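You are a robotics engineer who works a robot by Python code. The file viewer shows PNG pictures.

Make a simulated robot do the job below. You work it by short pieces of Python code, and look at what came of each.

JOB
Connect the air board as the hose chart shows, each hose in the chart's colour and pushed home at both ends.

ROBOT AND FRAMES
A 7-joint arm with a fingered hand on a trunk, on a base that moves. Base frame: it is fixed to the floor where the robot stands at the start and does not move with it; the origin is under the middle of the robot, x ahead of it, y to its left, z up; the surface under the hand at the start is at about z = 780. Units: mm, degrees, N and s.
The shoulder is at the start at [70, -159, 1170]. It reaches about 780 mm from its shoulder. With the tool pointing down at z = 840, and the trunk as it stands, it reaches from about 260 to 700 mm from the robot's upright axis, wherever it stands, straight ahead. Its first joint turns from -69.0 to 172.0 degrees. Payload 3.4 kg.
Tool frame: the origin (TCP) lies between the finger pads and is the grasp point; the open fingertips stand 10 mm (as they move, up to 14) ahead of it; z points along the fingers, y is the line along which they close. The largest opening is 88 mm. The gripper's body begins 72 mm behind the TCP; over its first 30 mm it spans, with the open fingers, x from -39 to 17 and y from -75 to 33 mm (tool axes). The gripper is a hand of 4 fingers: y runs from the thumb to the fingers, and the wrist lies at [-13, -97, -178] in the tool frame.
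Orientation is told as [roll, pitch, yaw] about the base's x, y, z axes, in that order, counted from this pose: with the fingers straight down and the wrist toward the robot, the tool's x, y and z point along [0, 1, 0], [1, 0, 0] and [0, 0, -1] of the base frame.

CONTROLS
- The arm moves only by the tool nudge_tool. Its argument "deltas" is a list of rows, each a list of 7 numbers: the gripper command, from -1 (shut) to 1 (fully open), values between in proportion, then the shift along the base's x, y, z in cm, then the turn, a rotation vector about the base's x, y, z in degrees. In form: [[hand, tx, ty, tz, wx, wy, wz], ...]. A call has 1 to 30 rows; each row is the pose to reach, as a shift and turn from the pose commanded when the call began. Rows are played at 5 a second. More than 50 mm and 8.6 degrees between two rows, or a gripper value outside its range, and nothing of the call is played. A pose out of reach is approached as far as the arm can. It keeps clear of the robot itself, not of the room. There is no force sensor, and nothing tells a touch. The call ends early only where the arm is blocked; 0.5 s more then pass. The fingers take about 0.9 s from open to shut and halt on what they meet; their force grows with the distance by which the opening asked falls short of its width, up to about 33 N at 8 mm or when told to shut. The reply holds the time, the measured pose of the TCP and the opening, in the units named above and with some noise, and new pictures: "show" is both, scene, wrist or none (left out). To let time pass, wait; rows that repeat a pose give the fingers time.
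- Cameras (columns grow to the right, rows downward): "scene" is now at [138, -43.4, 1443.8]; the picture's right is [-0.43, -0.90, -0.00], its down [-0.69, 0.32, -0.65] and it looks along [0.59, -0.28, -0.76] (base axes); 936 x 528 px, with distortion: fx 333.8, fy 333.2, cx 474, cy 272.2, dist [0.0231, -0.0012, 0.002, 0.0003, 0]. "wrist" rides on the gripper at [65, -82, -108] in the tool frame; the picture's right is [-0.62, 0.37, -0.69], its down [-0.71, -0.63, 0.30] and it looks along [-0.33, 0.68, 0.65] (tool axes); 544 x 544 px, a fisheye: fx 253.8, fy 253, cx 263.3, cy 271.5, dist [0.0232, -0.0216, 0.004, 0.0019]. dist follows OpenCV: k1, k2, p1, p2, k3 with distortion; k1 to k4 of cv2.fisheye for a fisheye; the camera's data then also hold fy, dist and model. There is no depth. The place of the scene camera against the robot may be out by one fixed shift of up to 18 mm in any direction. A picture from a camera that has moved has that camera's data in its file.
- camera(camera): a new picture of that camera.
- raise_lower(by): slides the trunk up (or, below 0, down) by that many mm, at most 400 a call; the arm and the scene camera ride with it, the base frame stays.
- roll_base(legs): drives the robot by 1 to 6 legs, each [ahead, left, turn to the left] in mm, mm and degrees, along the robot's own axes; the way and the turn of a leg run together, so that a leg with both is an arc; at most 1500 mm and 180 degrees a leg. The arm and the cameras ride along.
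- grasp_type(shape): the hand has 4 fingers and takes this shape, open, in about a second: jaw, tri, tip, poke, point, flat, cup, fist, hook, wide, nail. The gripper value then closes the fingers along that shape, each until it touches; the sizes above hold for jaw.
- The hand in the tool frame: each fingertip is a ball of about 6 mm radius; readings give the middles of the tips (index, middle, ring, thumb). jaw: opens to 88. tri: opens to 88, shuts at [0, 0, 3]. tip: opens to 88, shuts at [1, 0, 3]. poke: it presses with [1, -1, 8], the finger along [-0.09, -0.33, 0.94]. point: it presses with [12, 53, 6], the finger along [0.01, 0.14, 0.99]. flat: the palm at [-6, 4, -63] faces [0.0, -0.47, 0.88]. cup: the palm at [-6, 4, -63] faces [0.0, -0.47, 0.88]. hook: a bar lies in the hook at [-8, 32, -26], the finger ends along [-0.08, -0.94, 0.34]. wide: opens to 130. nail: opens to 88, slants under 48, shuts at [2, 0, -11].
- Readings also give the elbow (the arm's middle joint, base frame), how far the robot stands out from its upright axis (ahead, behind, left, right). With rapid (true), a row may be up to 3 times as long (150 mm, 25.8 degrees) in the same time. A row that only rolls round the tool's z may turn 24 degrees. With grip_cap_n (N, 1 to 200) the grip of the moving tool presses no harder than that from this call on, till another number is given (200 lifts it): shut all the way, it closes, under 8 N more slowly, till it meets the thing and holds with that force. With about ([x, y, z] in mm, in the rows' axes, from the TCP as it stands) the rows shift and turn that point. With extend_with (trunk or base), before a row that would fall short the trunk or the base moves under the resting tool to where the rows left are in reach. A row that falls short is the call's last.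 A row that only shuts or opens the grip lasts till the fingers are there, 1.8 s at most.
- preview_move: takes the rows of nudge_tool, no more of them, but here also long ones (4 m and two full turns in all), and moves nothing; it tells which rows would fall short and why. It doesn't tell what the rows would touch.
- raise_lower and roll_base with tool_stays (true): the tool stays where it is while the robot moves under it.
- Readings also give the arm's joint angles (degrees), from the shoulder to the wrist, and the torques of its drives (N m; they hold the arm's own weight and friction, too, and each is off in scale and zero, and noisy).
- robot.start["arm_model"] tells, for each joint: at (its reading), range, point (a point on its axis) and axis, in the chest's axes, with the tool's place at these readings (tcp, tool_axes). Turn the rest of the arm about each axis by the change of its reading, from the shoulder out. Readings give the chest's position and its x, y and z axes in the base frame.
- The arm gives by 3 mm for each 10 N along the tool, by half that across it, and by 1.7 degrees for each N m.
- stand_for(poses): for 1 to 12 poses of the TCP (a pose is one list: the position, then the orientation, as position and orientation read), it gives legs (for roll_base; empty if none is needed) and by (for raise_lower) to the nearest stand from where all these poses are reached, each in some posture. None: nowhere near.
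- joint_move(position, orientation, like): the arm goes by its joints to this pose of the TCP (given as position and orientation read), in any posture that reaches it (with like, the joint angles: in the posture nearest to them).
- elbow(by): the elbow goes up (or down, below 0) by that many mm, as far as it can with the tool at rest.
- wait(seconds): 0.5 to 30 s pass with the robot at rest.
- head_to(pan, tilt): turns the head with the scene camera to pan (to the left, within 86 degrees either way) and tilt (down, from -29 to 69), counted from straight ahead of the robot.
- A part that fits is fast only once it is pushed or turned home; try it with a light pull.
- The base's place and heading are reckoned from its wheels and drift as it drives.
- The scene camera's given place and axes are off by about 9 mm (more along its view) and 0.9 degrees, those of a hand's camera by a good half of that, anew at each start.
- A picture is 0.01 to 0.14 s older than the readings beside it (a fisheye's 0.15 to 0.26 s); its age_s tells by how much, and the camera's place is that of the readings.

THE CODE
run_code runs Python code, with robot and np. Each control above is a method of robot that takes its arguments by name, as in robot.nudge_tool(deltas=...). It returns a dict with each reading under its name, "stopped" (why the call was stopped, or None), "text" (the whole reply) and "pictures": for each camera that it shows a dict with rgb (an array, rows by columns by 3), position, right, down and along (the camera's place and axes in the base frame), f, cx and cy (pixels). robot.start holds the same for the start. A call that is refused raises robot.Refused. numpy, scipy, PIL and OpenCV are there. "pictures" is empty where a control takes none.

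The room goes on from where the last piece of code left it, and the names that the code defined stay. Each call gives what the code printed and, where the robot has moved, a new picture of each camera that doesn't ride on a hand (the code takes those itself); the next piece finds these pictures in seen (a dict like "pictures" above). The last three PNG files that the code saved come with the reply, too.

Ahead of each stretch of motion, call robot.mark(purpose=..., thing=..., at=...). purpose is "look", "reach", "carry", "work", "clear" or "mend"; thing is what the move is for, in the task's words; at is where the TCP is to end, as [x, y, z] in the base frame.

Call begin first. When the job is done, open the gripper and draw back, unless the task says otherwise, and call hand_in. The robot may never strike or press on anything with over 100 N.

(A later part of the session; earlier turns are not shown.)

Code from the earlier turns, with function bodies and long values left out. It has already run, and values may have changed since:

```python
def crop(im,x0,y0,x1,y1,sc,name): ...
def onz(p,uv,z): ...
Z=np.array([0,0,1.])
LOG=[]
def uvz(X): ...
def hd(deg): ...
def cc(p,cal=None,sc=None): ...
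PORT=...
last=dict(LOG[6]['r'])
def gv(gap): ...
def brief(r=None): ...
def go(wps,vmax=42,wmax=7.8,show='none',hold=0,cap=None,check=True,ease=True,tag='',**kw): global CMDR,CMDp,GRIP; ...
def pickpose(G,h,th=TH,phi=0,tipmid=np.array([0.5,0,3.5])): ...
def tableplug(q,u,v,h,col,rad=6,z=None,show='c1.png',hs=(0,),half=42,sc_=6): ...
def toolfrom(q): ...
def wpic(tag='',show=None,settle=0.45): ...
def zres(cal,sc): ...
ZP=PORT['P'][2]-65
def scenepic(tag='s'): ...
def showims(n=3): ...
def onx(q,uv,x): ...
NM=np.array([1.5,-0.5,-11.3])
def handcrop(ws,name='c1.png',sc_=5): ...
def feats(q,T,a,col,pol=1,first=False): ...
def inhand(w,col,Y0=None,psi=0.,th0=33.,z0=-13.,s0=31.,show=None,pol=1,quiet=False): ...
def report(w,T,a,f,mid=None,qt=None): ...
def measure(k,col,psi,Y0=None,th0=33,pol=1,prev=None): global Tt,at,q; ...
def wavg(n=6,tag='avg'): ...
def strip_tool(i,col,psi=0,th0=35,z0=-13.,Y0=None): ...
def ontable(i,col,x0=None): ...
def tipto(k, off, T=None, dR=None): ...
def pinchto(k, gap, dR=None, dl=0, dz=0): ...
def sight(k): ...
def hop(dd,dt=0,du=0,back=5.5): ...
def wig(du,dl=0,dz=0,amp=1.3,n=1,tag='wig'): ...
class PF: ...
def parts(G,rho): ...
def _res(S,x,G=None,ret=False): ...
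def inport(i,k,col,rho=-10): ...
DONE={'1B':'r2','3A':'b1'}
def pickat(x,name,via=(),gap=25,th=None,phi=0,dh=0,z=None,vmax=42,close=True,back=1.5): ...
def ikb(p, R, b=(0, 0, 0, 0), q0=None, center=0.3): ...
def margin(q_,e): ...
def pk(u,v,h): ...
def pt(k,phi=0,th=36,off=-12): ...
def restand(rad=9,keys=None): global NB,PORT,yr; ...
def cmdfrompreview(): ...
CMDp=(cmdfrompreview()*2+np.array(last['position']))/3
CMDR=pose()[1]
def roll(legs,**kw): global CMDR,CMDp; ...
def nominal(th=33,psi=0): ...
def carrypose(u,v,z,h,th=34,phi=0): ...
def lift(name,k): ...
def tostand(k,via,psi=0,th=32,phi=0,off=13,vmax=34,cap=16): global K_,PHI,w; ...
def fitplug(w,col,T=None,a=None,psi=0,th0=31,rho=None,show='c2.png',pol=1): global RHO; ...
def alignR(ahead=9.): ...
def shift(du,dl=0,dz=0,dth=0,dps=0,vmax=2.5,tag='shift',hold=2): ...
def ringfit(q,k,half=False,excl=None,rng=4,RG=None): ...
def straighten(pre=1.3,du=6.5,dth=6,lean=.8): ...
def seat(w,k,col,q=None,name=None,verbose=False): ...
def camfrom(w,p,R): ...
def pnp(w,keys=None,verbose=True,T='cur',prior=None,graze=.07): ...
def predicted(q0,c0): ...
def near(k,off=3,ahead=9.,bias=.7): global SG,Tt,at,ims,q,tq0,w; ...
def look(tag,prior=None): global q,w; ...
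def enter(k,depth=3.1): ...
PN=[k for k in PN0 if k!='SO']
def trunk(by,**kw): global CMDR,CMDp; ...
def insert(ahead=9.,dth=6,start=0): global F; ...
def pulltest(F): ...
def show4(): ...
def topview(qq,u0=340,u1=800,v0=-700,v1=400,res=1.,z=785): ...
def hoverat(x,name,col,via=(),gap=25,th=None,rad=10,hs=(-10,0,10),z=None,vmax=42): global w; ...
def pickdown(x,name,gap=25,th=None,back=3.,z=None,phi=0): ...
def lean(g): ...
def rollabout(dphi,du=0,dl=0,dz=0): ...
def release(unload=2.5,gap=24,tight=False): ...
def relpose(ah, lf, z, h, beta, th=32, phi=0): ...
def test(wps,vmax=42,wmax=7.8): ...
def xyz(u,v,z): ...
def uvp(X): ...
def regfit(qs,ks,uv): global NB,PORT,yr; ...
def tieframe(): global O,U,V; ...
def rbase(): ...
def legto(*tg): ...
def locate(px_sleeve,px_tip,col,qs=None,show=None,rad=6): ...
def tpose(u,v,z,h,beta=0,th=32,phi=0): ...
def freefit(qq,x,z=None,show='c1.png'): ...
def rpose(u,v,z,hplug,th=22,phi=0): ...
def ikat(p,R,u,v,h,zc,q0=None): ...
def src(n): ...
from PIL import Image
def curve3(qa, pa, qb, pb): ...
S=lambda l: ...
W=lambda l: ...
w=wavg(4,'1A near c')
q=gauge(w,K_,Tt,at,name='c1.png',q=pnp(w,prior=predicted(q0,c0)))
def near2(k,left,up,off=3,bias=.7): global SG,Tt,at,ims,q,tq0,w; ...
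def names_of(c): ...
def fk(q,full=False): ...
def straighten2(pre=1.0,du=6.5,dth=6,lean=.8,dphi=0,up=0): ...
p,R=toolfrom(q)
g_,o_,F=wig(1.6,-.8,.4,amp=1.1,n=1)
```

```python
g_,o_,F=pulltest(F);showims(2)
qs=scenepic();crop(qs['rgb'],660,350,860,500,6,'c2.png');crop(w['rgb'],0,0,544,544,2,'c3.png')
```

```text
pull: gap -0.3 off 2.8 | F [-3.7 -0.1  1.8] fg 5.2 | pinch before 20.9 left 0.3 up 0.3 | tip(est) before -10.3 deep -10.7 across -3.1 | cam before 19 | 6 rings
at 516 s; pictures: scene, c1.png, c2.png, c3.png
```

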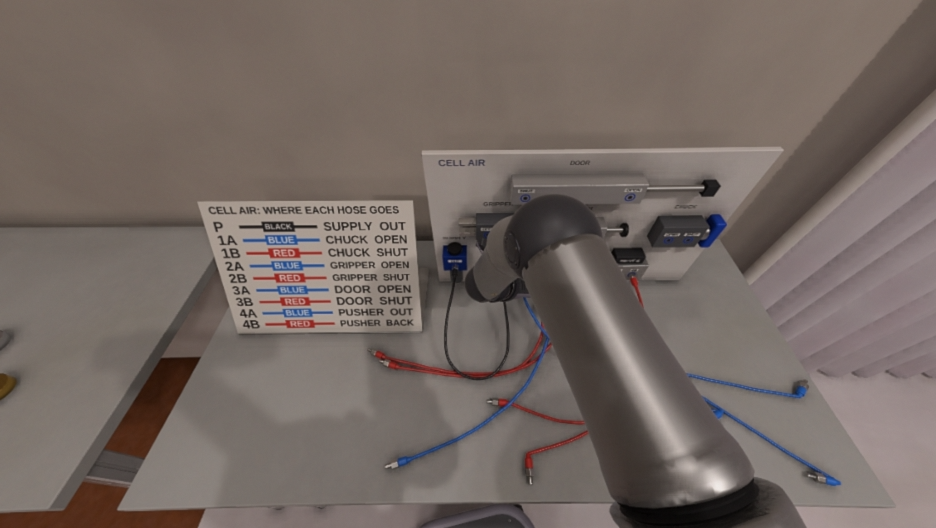

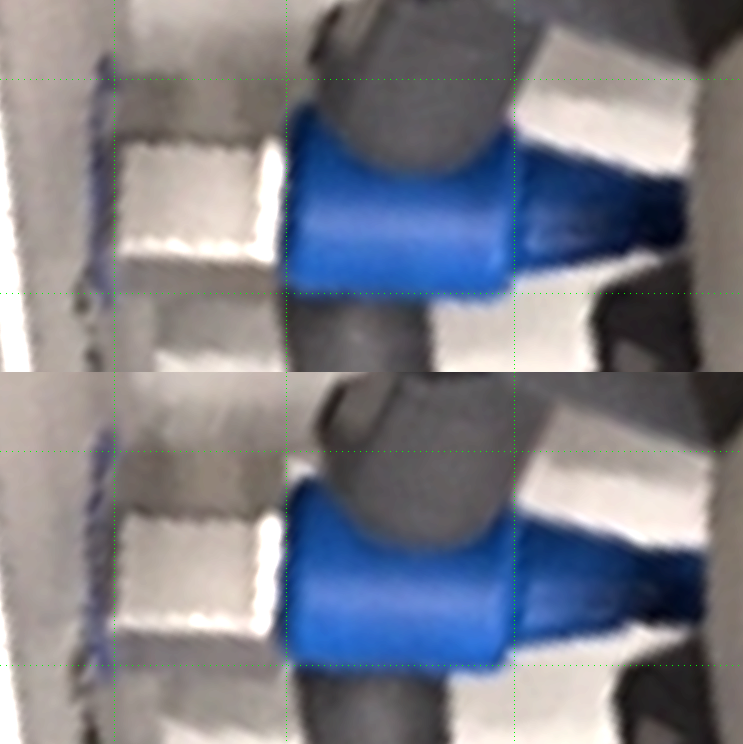

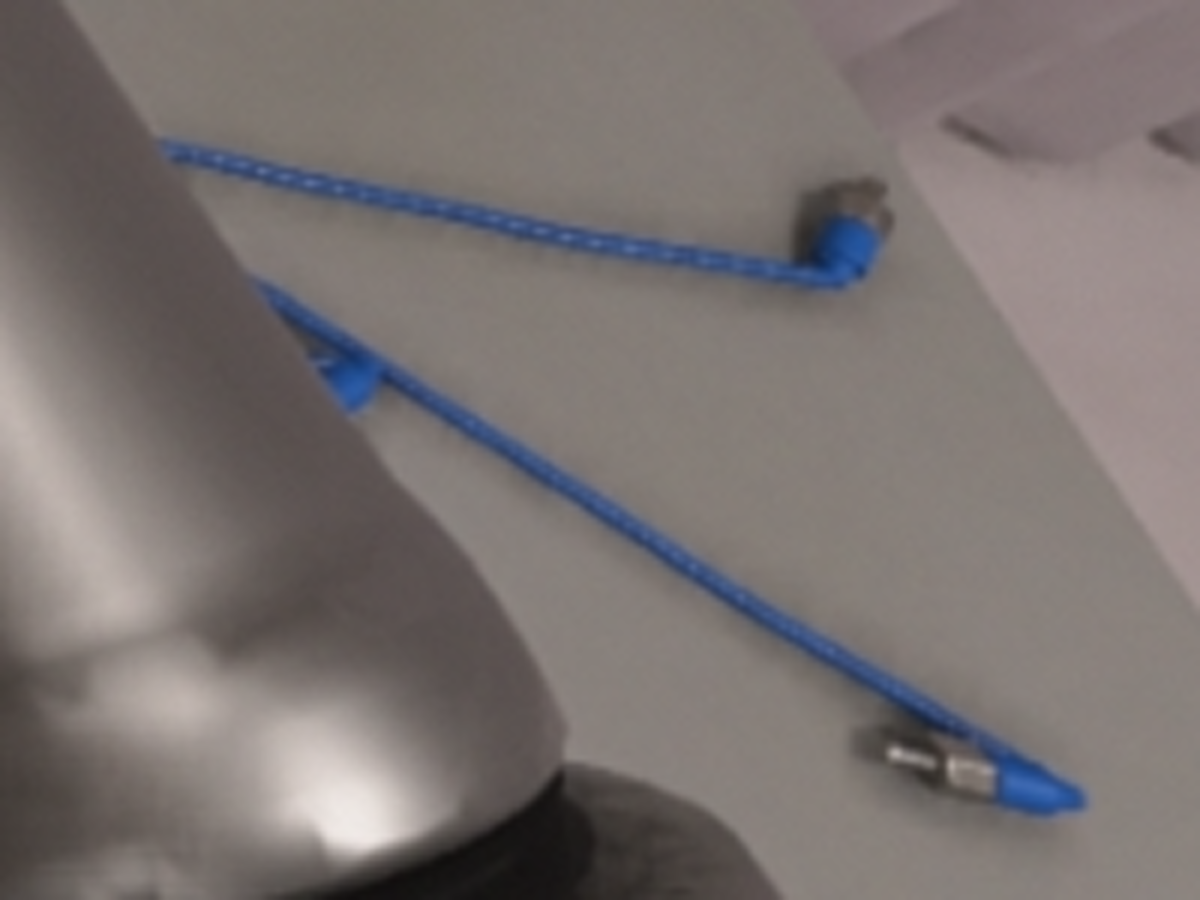

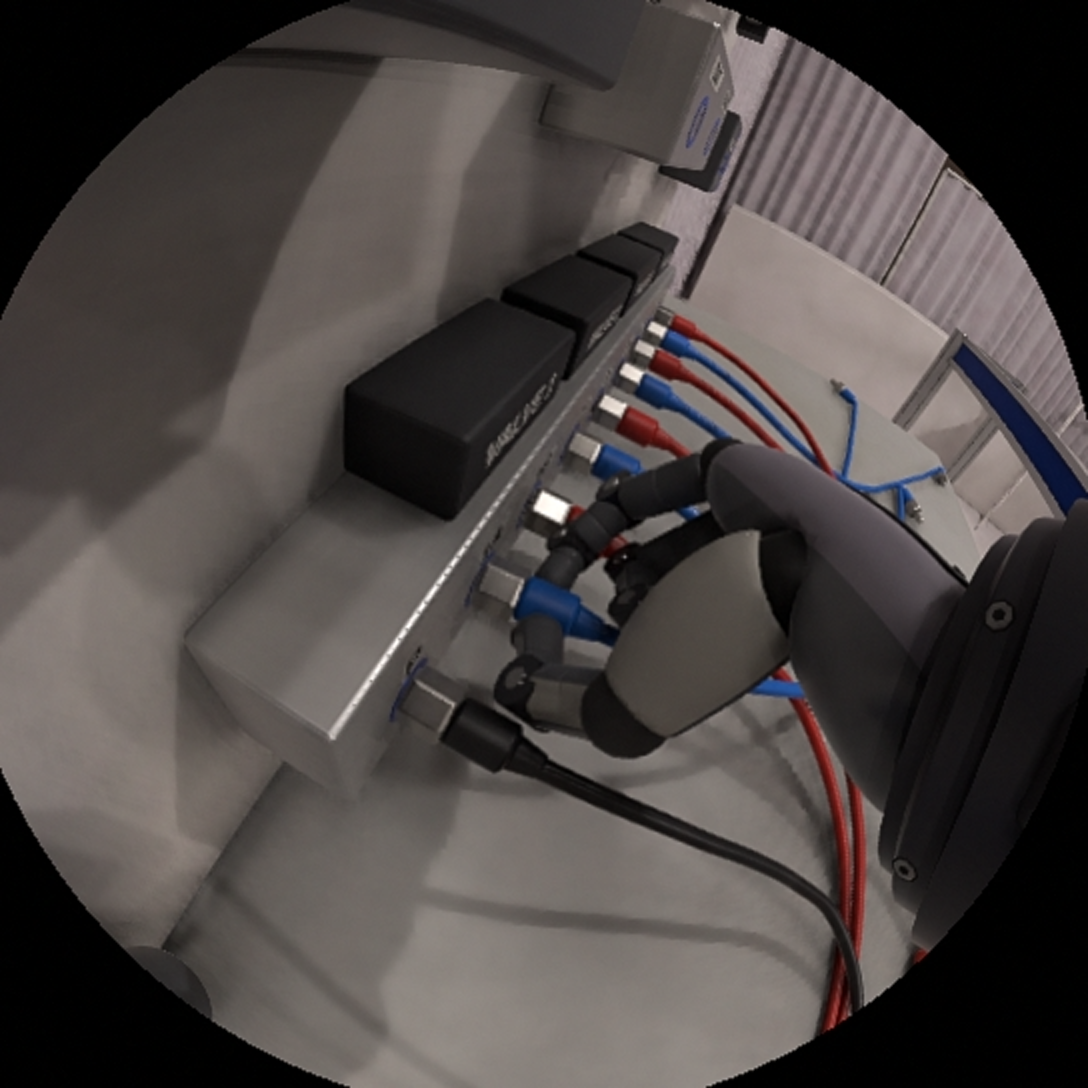

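```python
DONE['1A']='b4'
via=release(unload=2.5,tight=True)
wps=via+[carrypose(690,-230,935,-8),carrypose(600,-400,905,-35),carrypose(545,-470,880,-60,th=25)]
print(test(wps))
robot.mark(purpose='reach',thing='blue hose from 1A, free plug',at=list(xyz(485,-440,790)))
go(wps,vmax=38,hold=2);brief()
w=wpic('over b4 end',settle=0.1);qs=scenepic();crop(qs['rgb'],620,330,860,510,5,'c2.png');crop(w['rgb'],0,0,544,544,2,'c3.png')
```

```text
(15, 'every row is in reach')
t 522.9 stopped None uvz [ 539.1 -477.9  866.9] ori [24.9, 0.1, -165.2] gap 18.8 q [123.0, 37.0, -23.9, 97.7, 108.8, 44.2, 11.4]
at 523 s; pictures: scene, c2.png, c3.png
```

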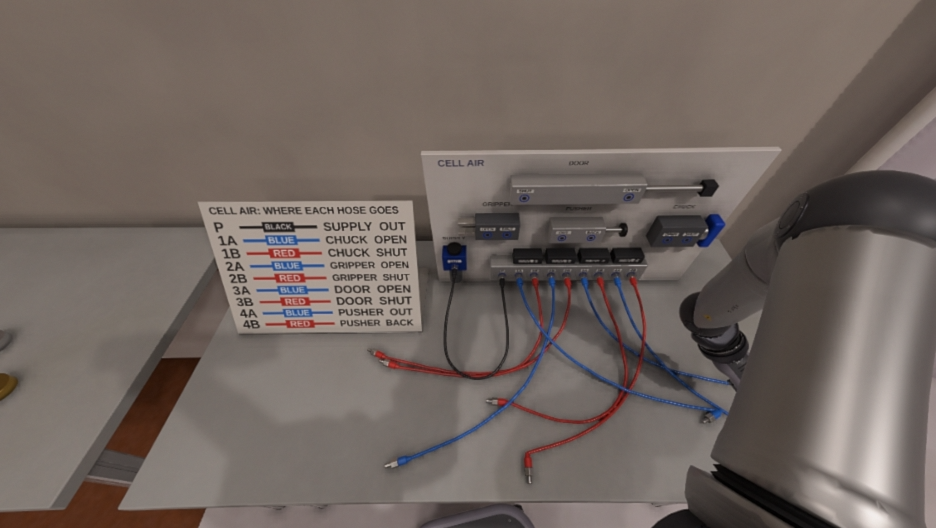

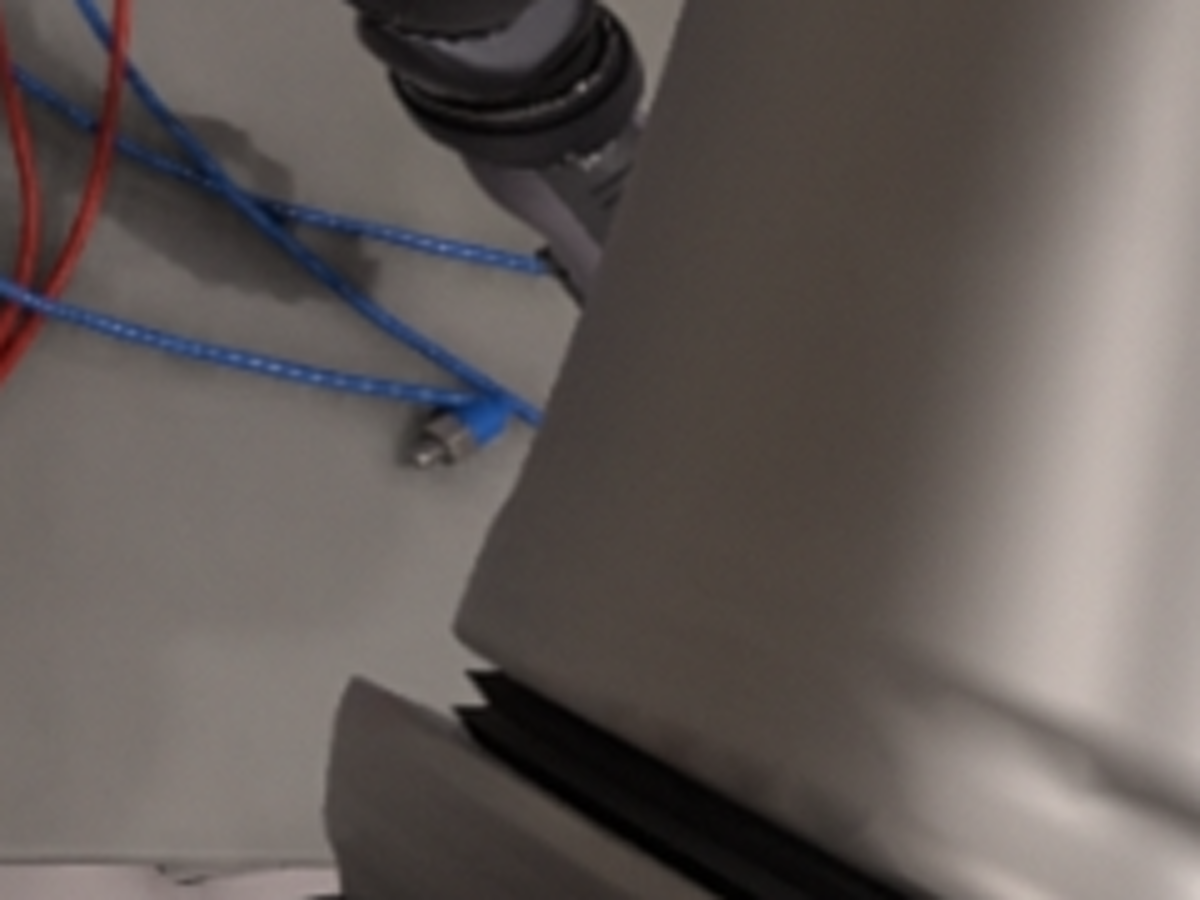

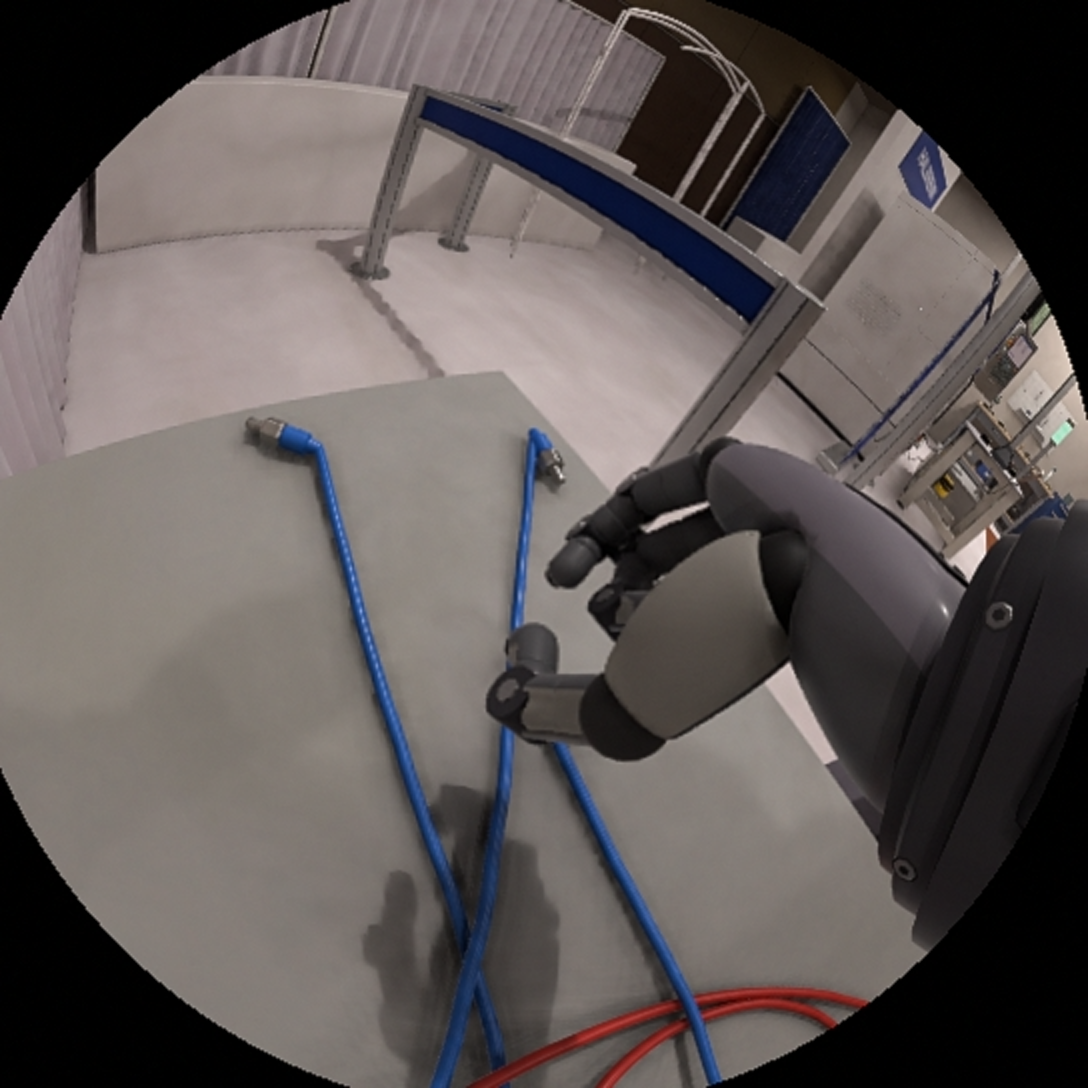

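```python
tv=topview(qs,340,800,-700,400,1.0);print(type(tv))
try:
    Image.fromarray(tv).resize((1650,690),Image.LANCZOS).save('c1.png')
except Exception as ex: print(ex)
P_=lambda px,z=ZP:uvp(onz(qs,px,z))
print('E sleeve,tip,hinge,hose',P_([(620+485/5,330+420/5),(620+415/5,330+462/5),(620+505/5,330+400/5),(620+200/5,330+350/5)]))
qq=cc(w);print('b2 sleeve, tip, hinge, hose',uvp(onz(qq,[(543/2,446/2),(562/2,481/2),(535/2,432/2),(520/2,560/2)],ZP)))
print('b1 sleeve, tip, hinge, hose',uvp(onz(qq,[(294/2,438/2),(247/2,425/2),(318/2,447/2),(350/2,580/2)],ZP)))
print(rbase())
```

```text
<class 'numpy.ndarray'>
E sleeve,tip,hinge,hose [[ 499.2 -459.7  788.4]
 [ 483.5 -426.5  788.4]
 [ 506.8 -470.7  788.4]
 [ 524.  -359.9  788.4]]
b2 sleeve, tip, hinge, hose [[ 393.8 -597.7  788.4]
 [ 401.7 -566.6  788.4]
 [ 390.7 -611.3  788.4]
 [ 467.5 -526.5  788.4]]
b1 sleeve, tip, hinge, hose [[ 547.9 -646.3  788.4]
 [ 570.8 -665.3  788.4]
 [ 537.2 -635.2  788.4]
 [ 555.6 -548.9  788.4]]
(array([162. ,  -4.4]), np.float64(11.797298153550637))
at 523 s; pictures: c1.png
```

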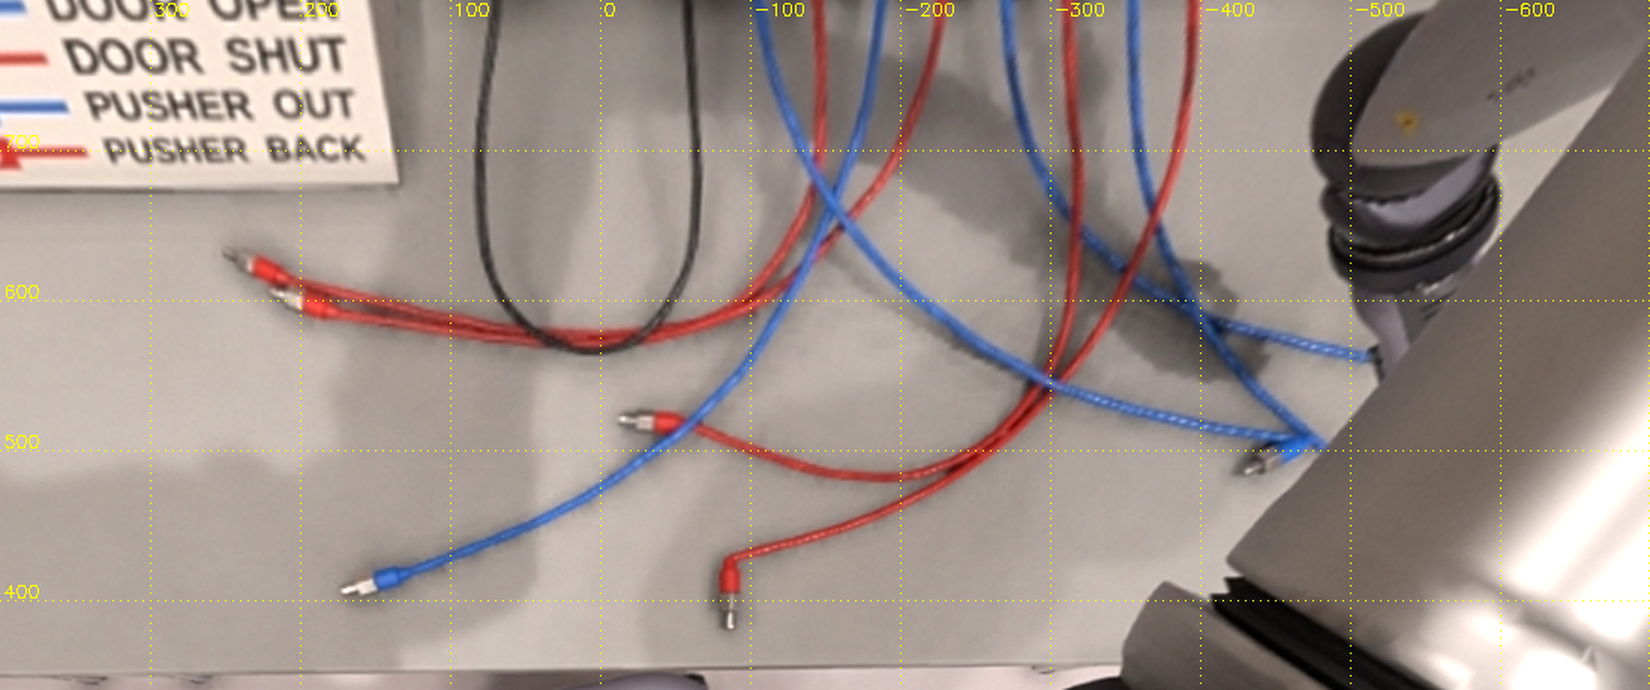

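```python
qq=camfrom(w,.5*(CMDp+toolfrom(cc(w))[0]),toolfrom(cc(w))[1])
pw=[(562/2,748/2),(590/2,812/2),(620/2,875/2),(660/2,952/2)]
print(uvp(onz(qq,pw,787)))
print(curve3(qq,pw,qs,[(620+a_/5,330+b_/5) for a_,b_ in [(0,285),(100,322),(200,350),(300,375),(400,392),(470,400)]]))
qn=np.array(last['joint angles'])
for wp in [(514,-415,786,-92),(520,-425,865,-92),(480,-400,835,-95),(440,-372,790,-100),(450,-436,788,-33),(450,-436,788,-50),(450,-436,830,-33),(450,-436,788,-10)]:
    q_,e=ikb(*pickpose(xyz(*wp[:3]),wp[3],25 if wp[3]<-80 else 33,0,tipmid=NM),q0=qn);print(wp,margin(q_,e),q_)
for i in (200,201): print(LOG[i]['tag'],LOG[i]['r']['finger_gap'],LOG[i]['r']['fingertips'],uvp(np.array(LOG[i]['r']['position'])),LOG[i]['r']['orientation'])
```

```text
[[ 512.  -434.3  787. ]
 [ 519.5 -403.3  787. ]
 [ 526.4 -371.9  787. ]
 [ 534.7 -329.7  787. ]]
[[ 510.3 -434.2  784.     0.1]
 [ 516.6 -402.3  781.5    0.2]
 [ 523.9 -370.1  782.     0.2]
 [ 534.2 -329.1  786.     0.1]]
(514, -415, 786, -92)  42/j6 [ 93.2  60.8  24.4  78.4 104.8  73.1  31. ]
(520, -425, 865, -92)  39/j6 [121.5  59.2   1.   88.4 110.   75.7  28.2]
(480, -400, 835, -95)  44/j6 [118.4  61.6   1.7  95.4 107.4  71.5  37.5]
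(440, -372, 790, -100)  47/j4 [104.4  65.5  12.6  97.4 103.8  67.9  47.4]
(450, -436, 788, -33)  28/j4 [ 97.2  36.9 -18.2 115.9  36.8  51.   79. ]
(450, -436, 788, -50)  33/j4 [ 95.6  25.2 -21.2 111.2  62.6  33.3  77.7]
(450, -436, 830, -33)  20/j4 [108.5  36.8 -25.3 123.8  35.2  51.3  77. ]
(450, -436, 788, -10)  26/j4 [ 98.1  51.  -20.  117.8   8.   66.2  69.8]
grip b4 12.0 [[2.6, 11.3, -11.1], [-7.0, -3.3, -46.8], [-20.5, -4.7, -51.8], [1.5, -10.0, -12.1]] [ 946.3 -591.7  776.5] [18.1, -1.9, -13.4]
grip b4 b 12.0 [[2.6, 11.3, -11.1], [-7.0, -3.3, -46.8], [-20.5, -4.7, -51.8], [1.5, -10.0, -12.1]] [ 946.3 -591.7  776.5] [18.1, -1.9, -13.4]
at 523 s; pictures: none, as the robot has not moved
```

```python
print(last['fingertips'])
def hosepose(u,v,z,h,th=22): return pickpose(xyz(u,v,z),h,th,0,tipmid=NM)
pg,Rg=hosepose(515,-414,786.3,-100)
robot.mark(purpose='mend',thing='unfold the free end of the blue hose from 1A',at=list(pg))
go([(pg+32*Z,Rg,gv(17)),(pg+12*Z,Rg,gv(16))],vmax=24,hold=2);print(last['fingertips'],'lag',uvz(np.array(last['position'])-CMDp))
w=wpic('over hose',settle=.1);crop(w['rgb'],150,180,420,450,4,'c3.png')
```

```text
[[1.7, 15.1, -11.3], [-7.7, -2.4, -38.4], [-20.8, -6.0, -46.7], [2.4, -15.2, -10.8]]
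[[1.5, 14.0, -9.6], [-6.6, -3.4, -38.5], [-20.8, -6.0, -46.7], [2.6, -15.2, -10.8]] lag [ 0.7 -0.7 -1.1]
at 525 s; pictures: scene, c3.png
```

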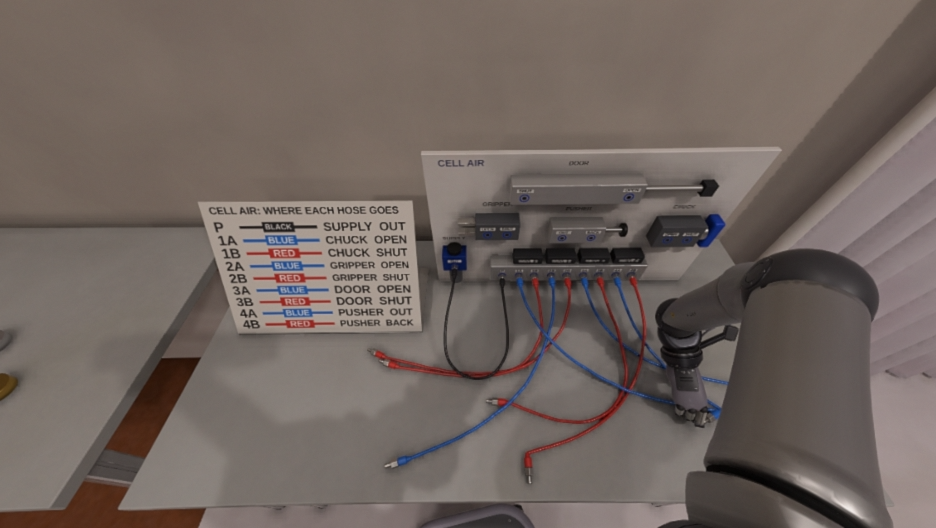

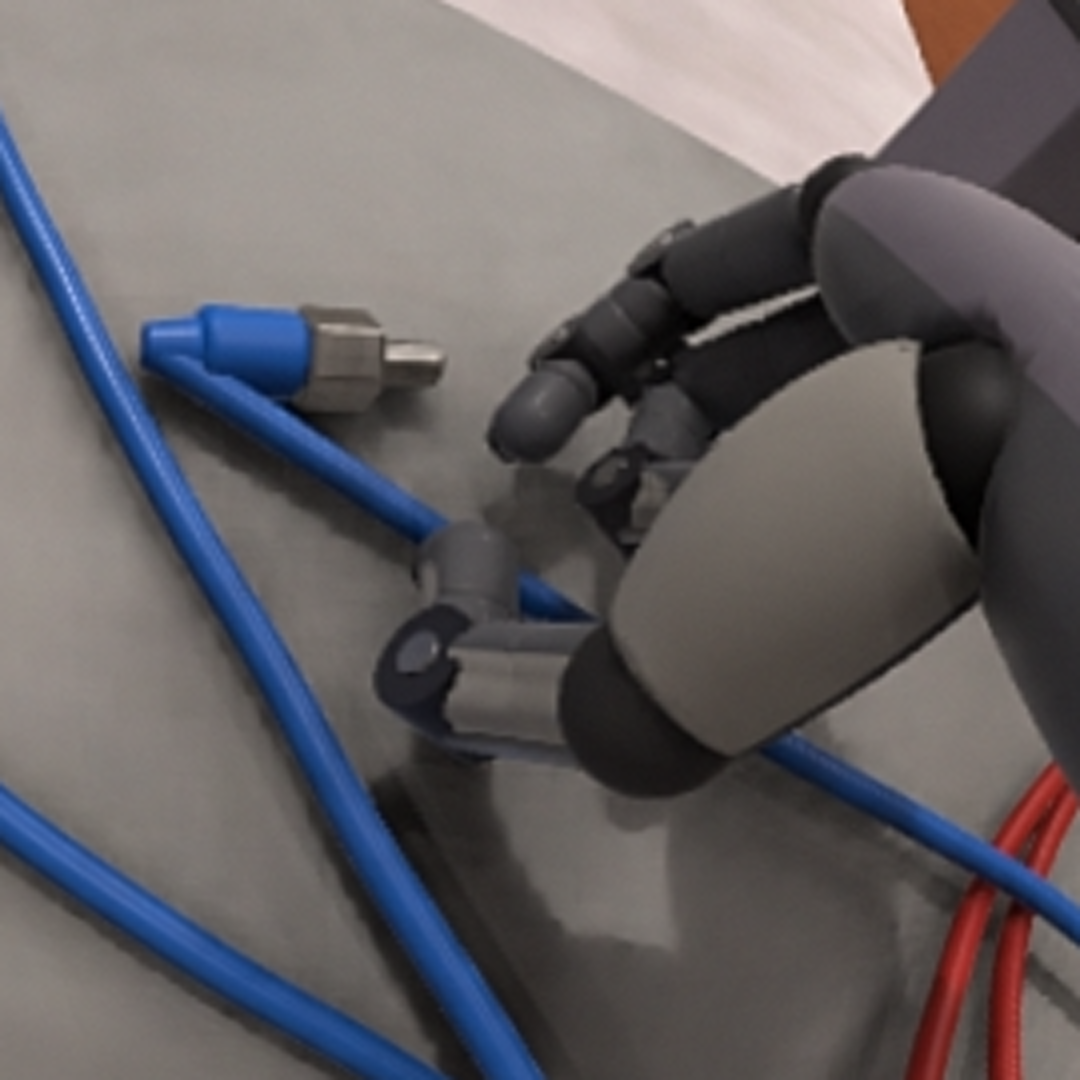

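```python
qq=camfrom(w,.5*(CMDp+toolfrom(cc(w))[0]),toolfrom(cc(w))[1])
Q=lambda l:[(150+(a_+.5)/4-.5,180+(b_+.5)/4-.5) for a_,b_ in l]
print(uvp(onz(qq,Q([(250,405),(430,520),(550,602),(790,748)]),784.5)))
print('hinge, sleeve, tip',uvp(onz(qq,Q([(150,345),(255,350),(443,366)]),ZP)))
print('b2',uvp(onz(qq,Q([(0,140),(140,440),(290,700),(500,1050)]),786)))
```

```text
[[ 508.3 -451.3  784.5]
 [ 513.9 -419.8  784.5]
 [ 519.  -398.1  784.5]
 [ 528.3 -350.   784.5]]
hinge, sleeve, tip [[ 509.1 -468.3  788.4]
 [ 501.5 -454.1  788.4]
 [ 487.9 -425.6  788.4]]
b2 [[ 482.7 -508.7  786. ]
 [ 523.  -463.3  786. ]
 [ 549.6 -431.7  786. ]
 [ 585.7 -393.4  786. ]]
at 525 s; pictures: none, as the robot has not moved
```

```python
go([(pg,Rg)],vmax=7,hold=1);print('lag',uvz(np.array(last['position'])-CMDp))
go([(pg,Rg,-1)],hold=1,cap=5);print(last['finger_gap'],last['fingertips'])
go([(pg+16*Z,Rg)],vmax=8,ease=False);print(last['finger_gap'])
w=wpic('hose lifted',settle=.1);crop(w['rgb'],150,180,420,450,4,'c3.png')
```

```text
lag [-0.1 -0.6  1.1]
0.7 [[3.7, 4.6, -8.9], [-6.6, -3.4, -38.5], [-20.8, -6.0, -46.7], [3.0, -9.7, -11.2]]
0.7
at 528 s; pictures: scene, c3.png
```

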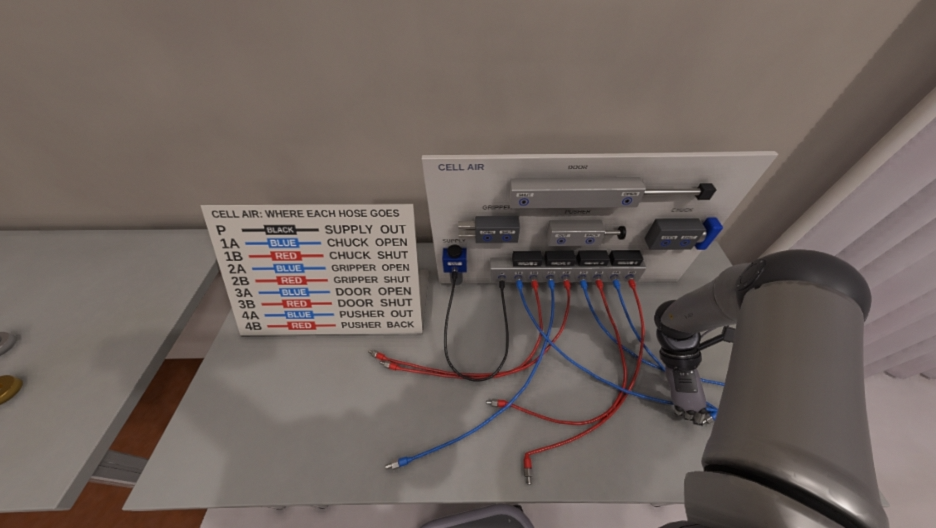

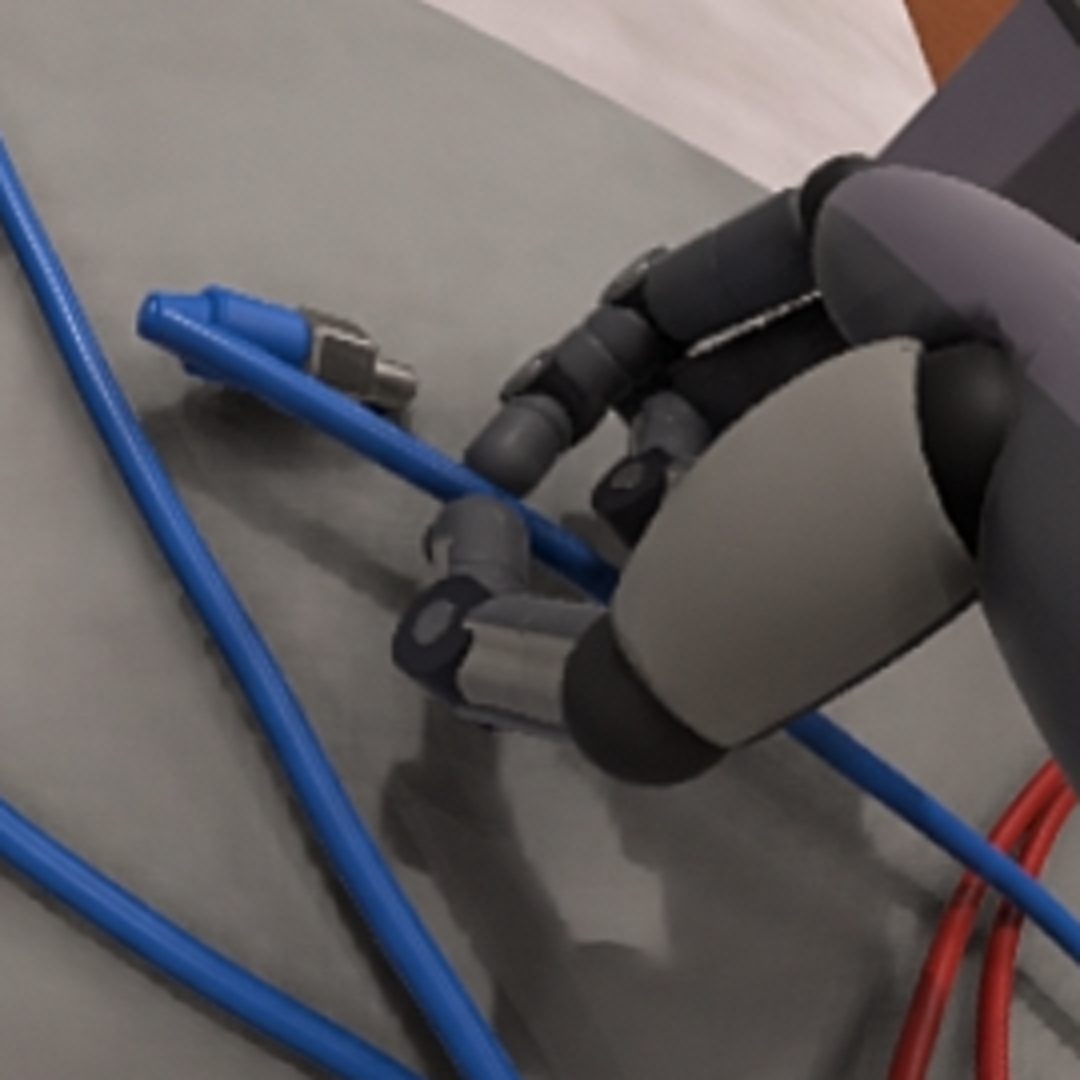

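```python
go([hosepose(518,-420,852,-100)],vmax=20,hold=1);print(last['finger_gap'])
w=wpic('plug dangles',settle=.2);crop(w['rgb'],100,180,370,450,4,'c3.png')
qs=scenepic();crop(qs['rgb'],660,360,780,460,8,'c2.png')
```

```text
0.7
at 530 s; pictures: scene, c3.png, c2.png
```

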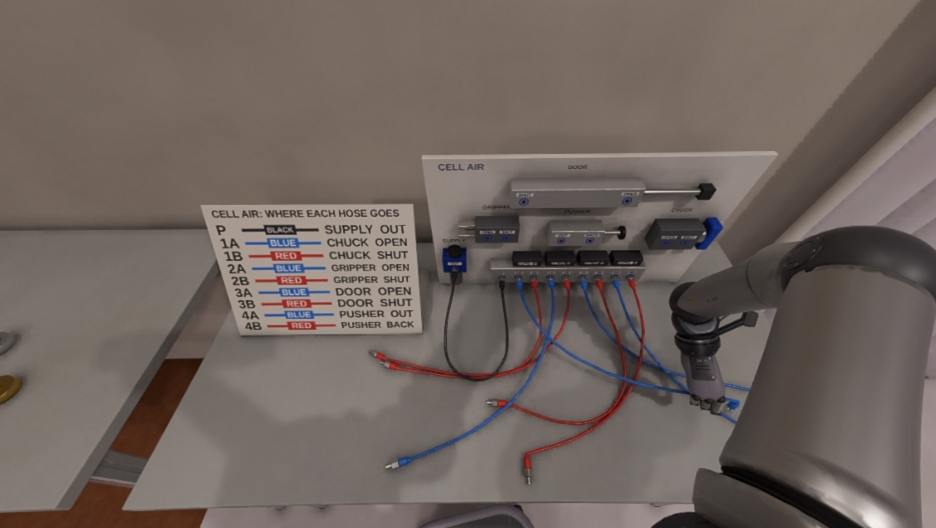

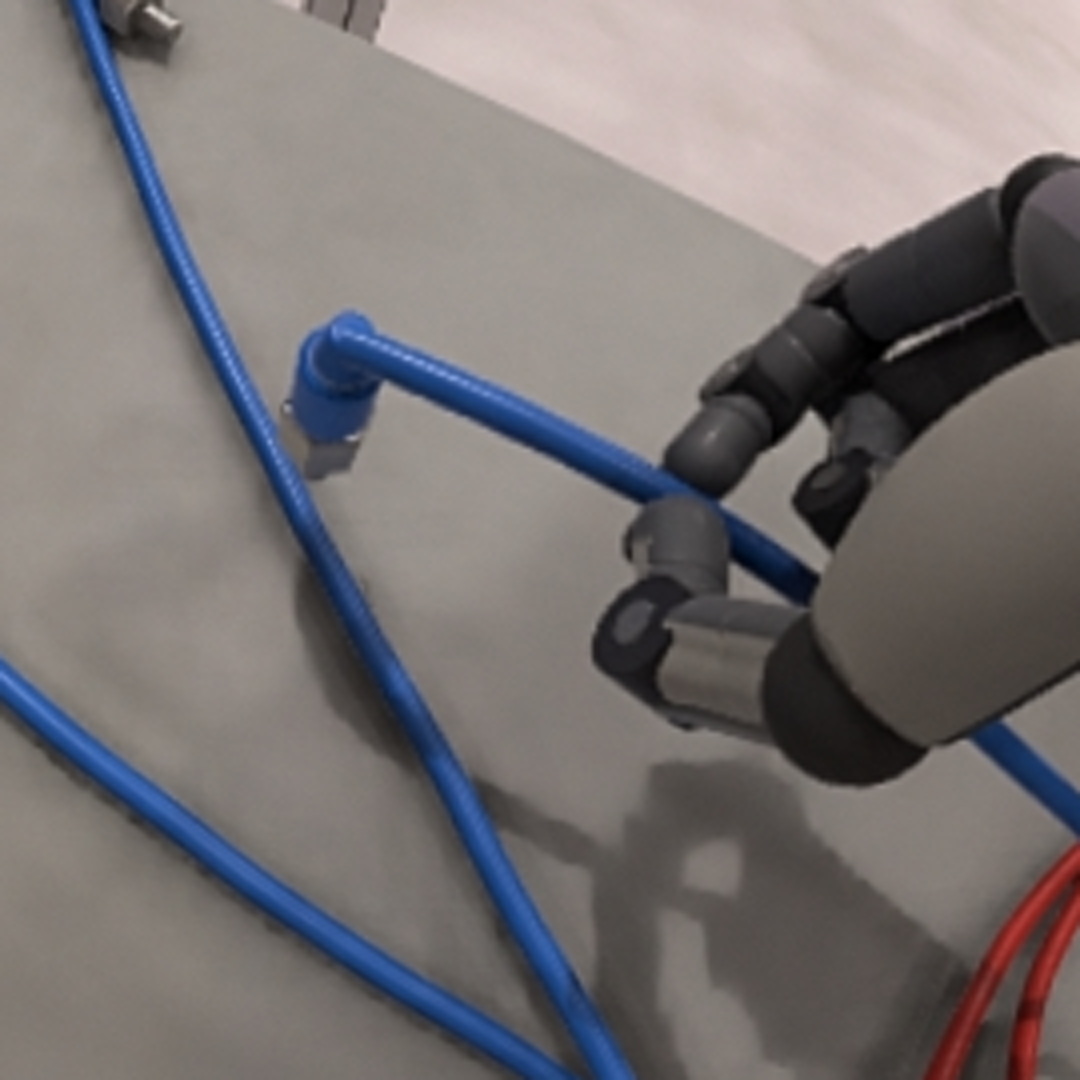

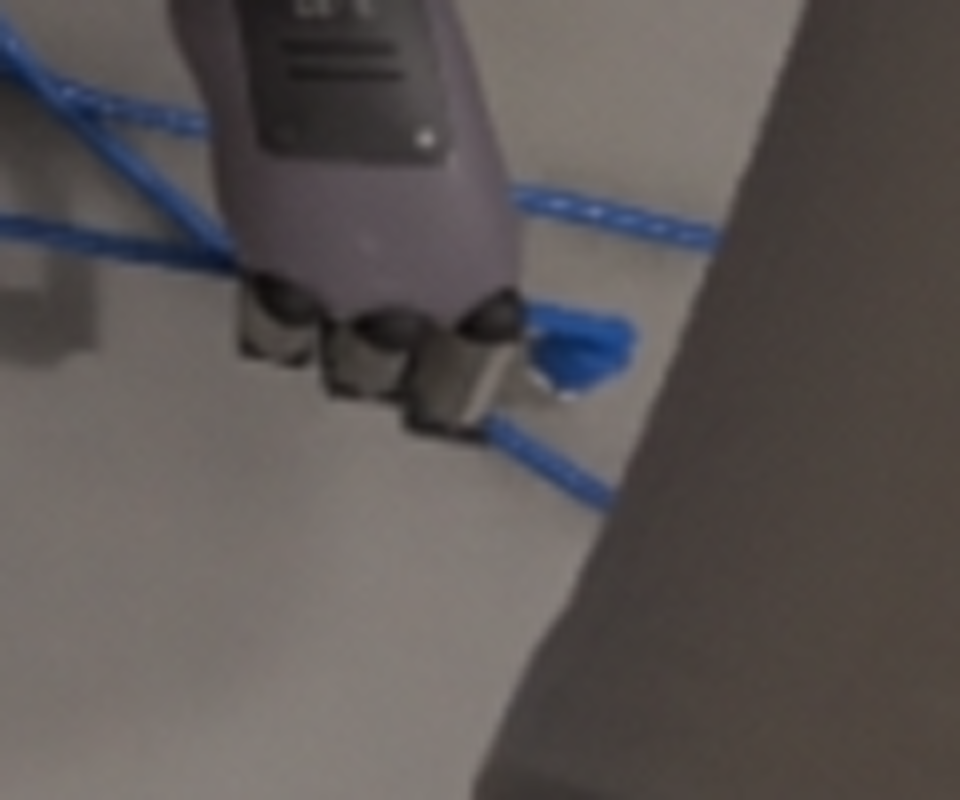

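```python
wps=[hosepose(503,-408,840,-100),hosepose(480,-388,825,-103),hosepose(457,-368,803,-106),hosepose(448,-361,788,-107)]
robot.mark(purpose='mend',thing='lay the free plug of the blue hose from 1A out straight',at=list(wps[-1][0]))
go(wps,vmax=16,hold=1)
go([(CMDp,CMDR,gv(22))],hold=1)
w=wpic('laid',settle=.1);crop(w['rgb'],60,160,370,470,3,'c3.png')
qs=scenepic();crop(qs['rgb'],620,380,780,500,6,'c2.png')
```

```text
at 533 s; pictures: scene, c3.png, c2.png
```

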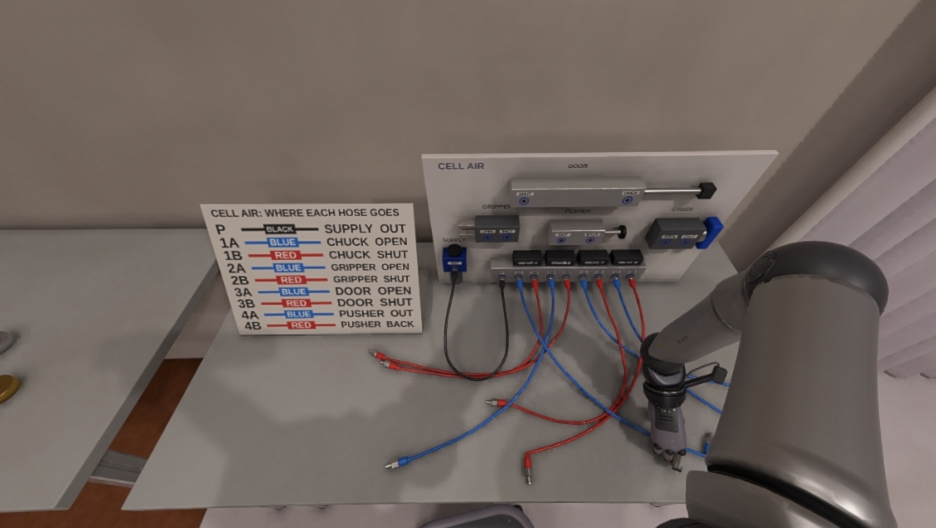

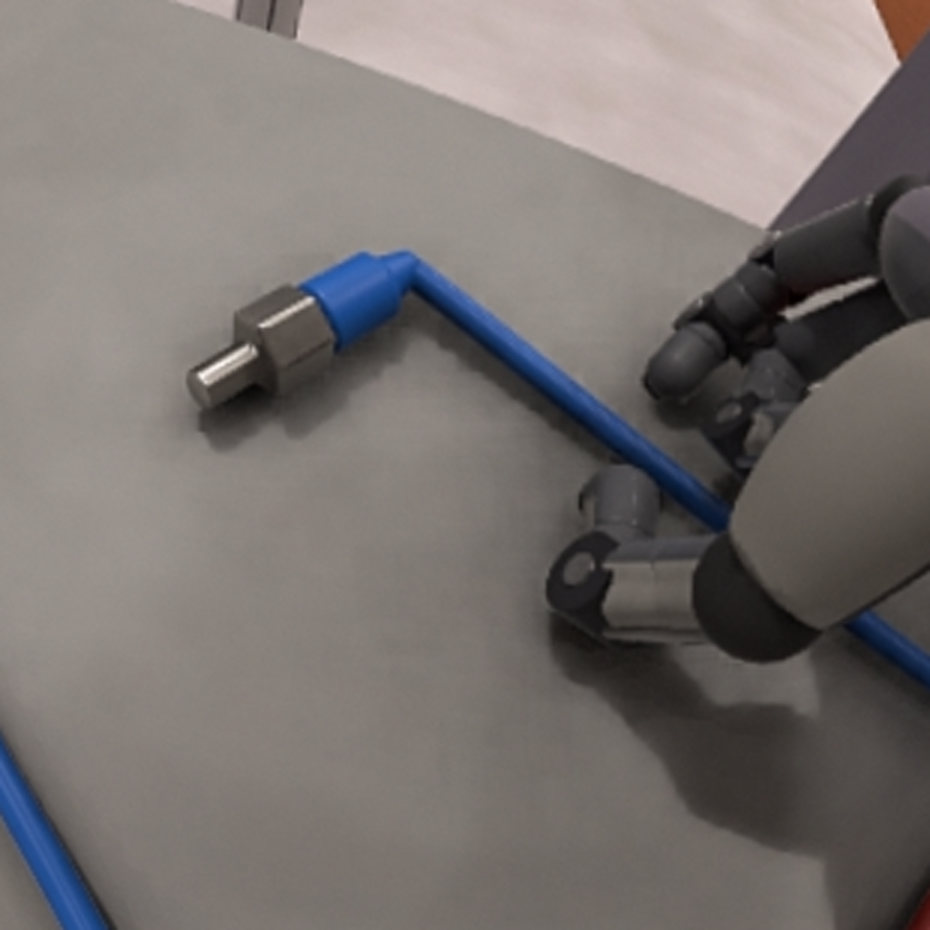

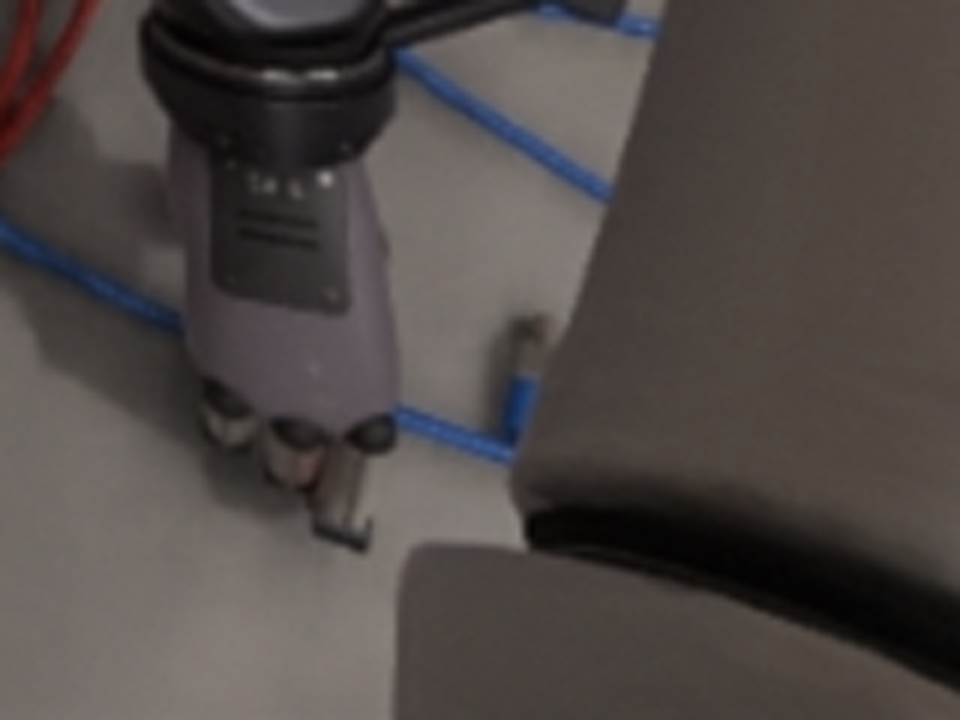

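```python
qq=camfrom(w,.5*(CMDp+toolfrom(cc(w))[0]),toolfrom(cc(w))[1])
def guess(qq,ps,pt_,col,show='c2.png',z=None):
    X_=uvp(onz(qq,[ps,pt_],z or ZP));d_=X_[1]-X_[0]
    x_,s_=tableplug(qq,X_[0,0],X_[0,1],np.degrees(np.arctan2(d_[1],d_[0])),col,hs=(-8,0,8),show=show,half=50,sc_=5,z=z);print('plug',x_,s_);return x_
x=guess(qq,(60+355/3,160+298/3),(60+198/3,160+392/3),'blue')
T_,a_=freefit(qq,x,show='c3.png')
pg,Rg=pickpose(xyz(x[0],x[1],ZP-1.5)-3*hd(x[2]),x[2],33,0,tipmid=NM)
wps=[(CMDp+18*Z,CMDR),(pg+38*Z-12*hd(x[2]),Rg),(pg,Rg)]
print(test(wps))
car=[(pg+16*Z,Rg),tpose(520,-440,850,-25,3),tpose(620,-425,925,-12,3),tpose(700,-400,960,-3,0)]
print(test(wps+car+[pt('CO',0,29,13),pt('CO',0,36,-14)]))
print(PORT.keys(),PN,last['chest position'])
```

```text
plug [ 443.6 -422.7  -31.3] 0.33
fit [-0.1 -0.  -0.2 -0.1  0.5  4.6] cost 4.2 tip [ 471.4 -437.8  791.5] sleeve [ 445.2 -423.4  788.9] heading -28.9 pitch 5.1
(12, 'every row is in reach')
(23, 'every row is in reach')
dict_keys(['P', '1A', '1B', '2A', '2B', '3A', '3B', '4A', '4B', 'SO', 'GO', 'GS', 'PO', 'PB', 'CO', 'CS', 'DS', 'DO']) ['P', '1A', '1B', '2A', '2B', '3A', '3B', '4A', '4B', 'GO', 'GS', 'PO', 'PB', 'CO', 'CS', 'DS', 'DO'] [148.8, -50.2, 1202.4]
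at 533 s; pictures: scene, c2.png, c3.png
```

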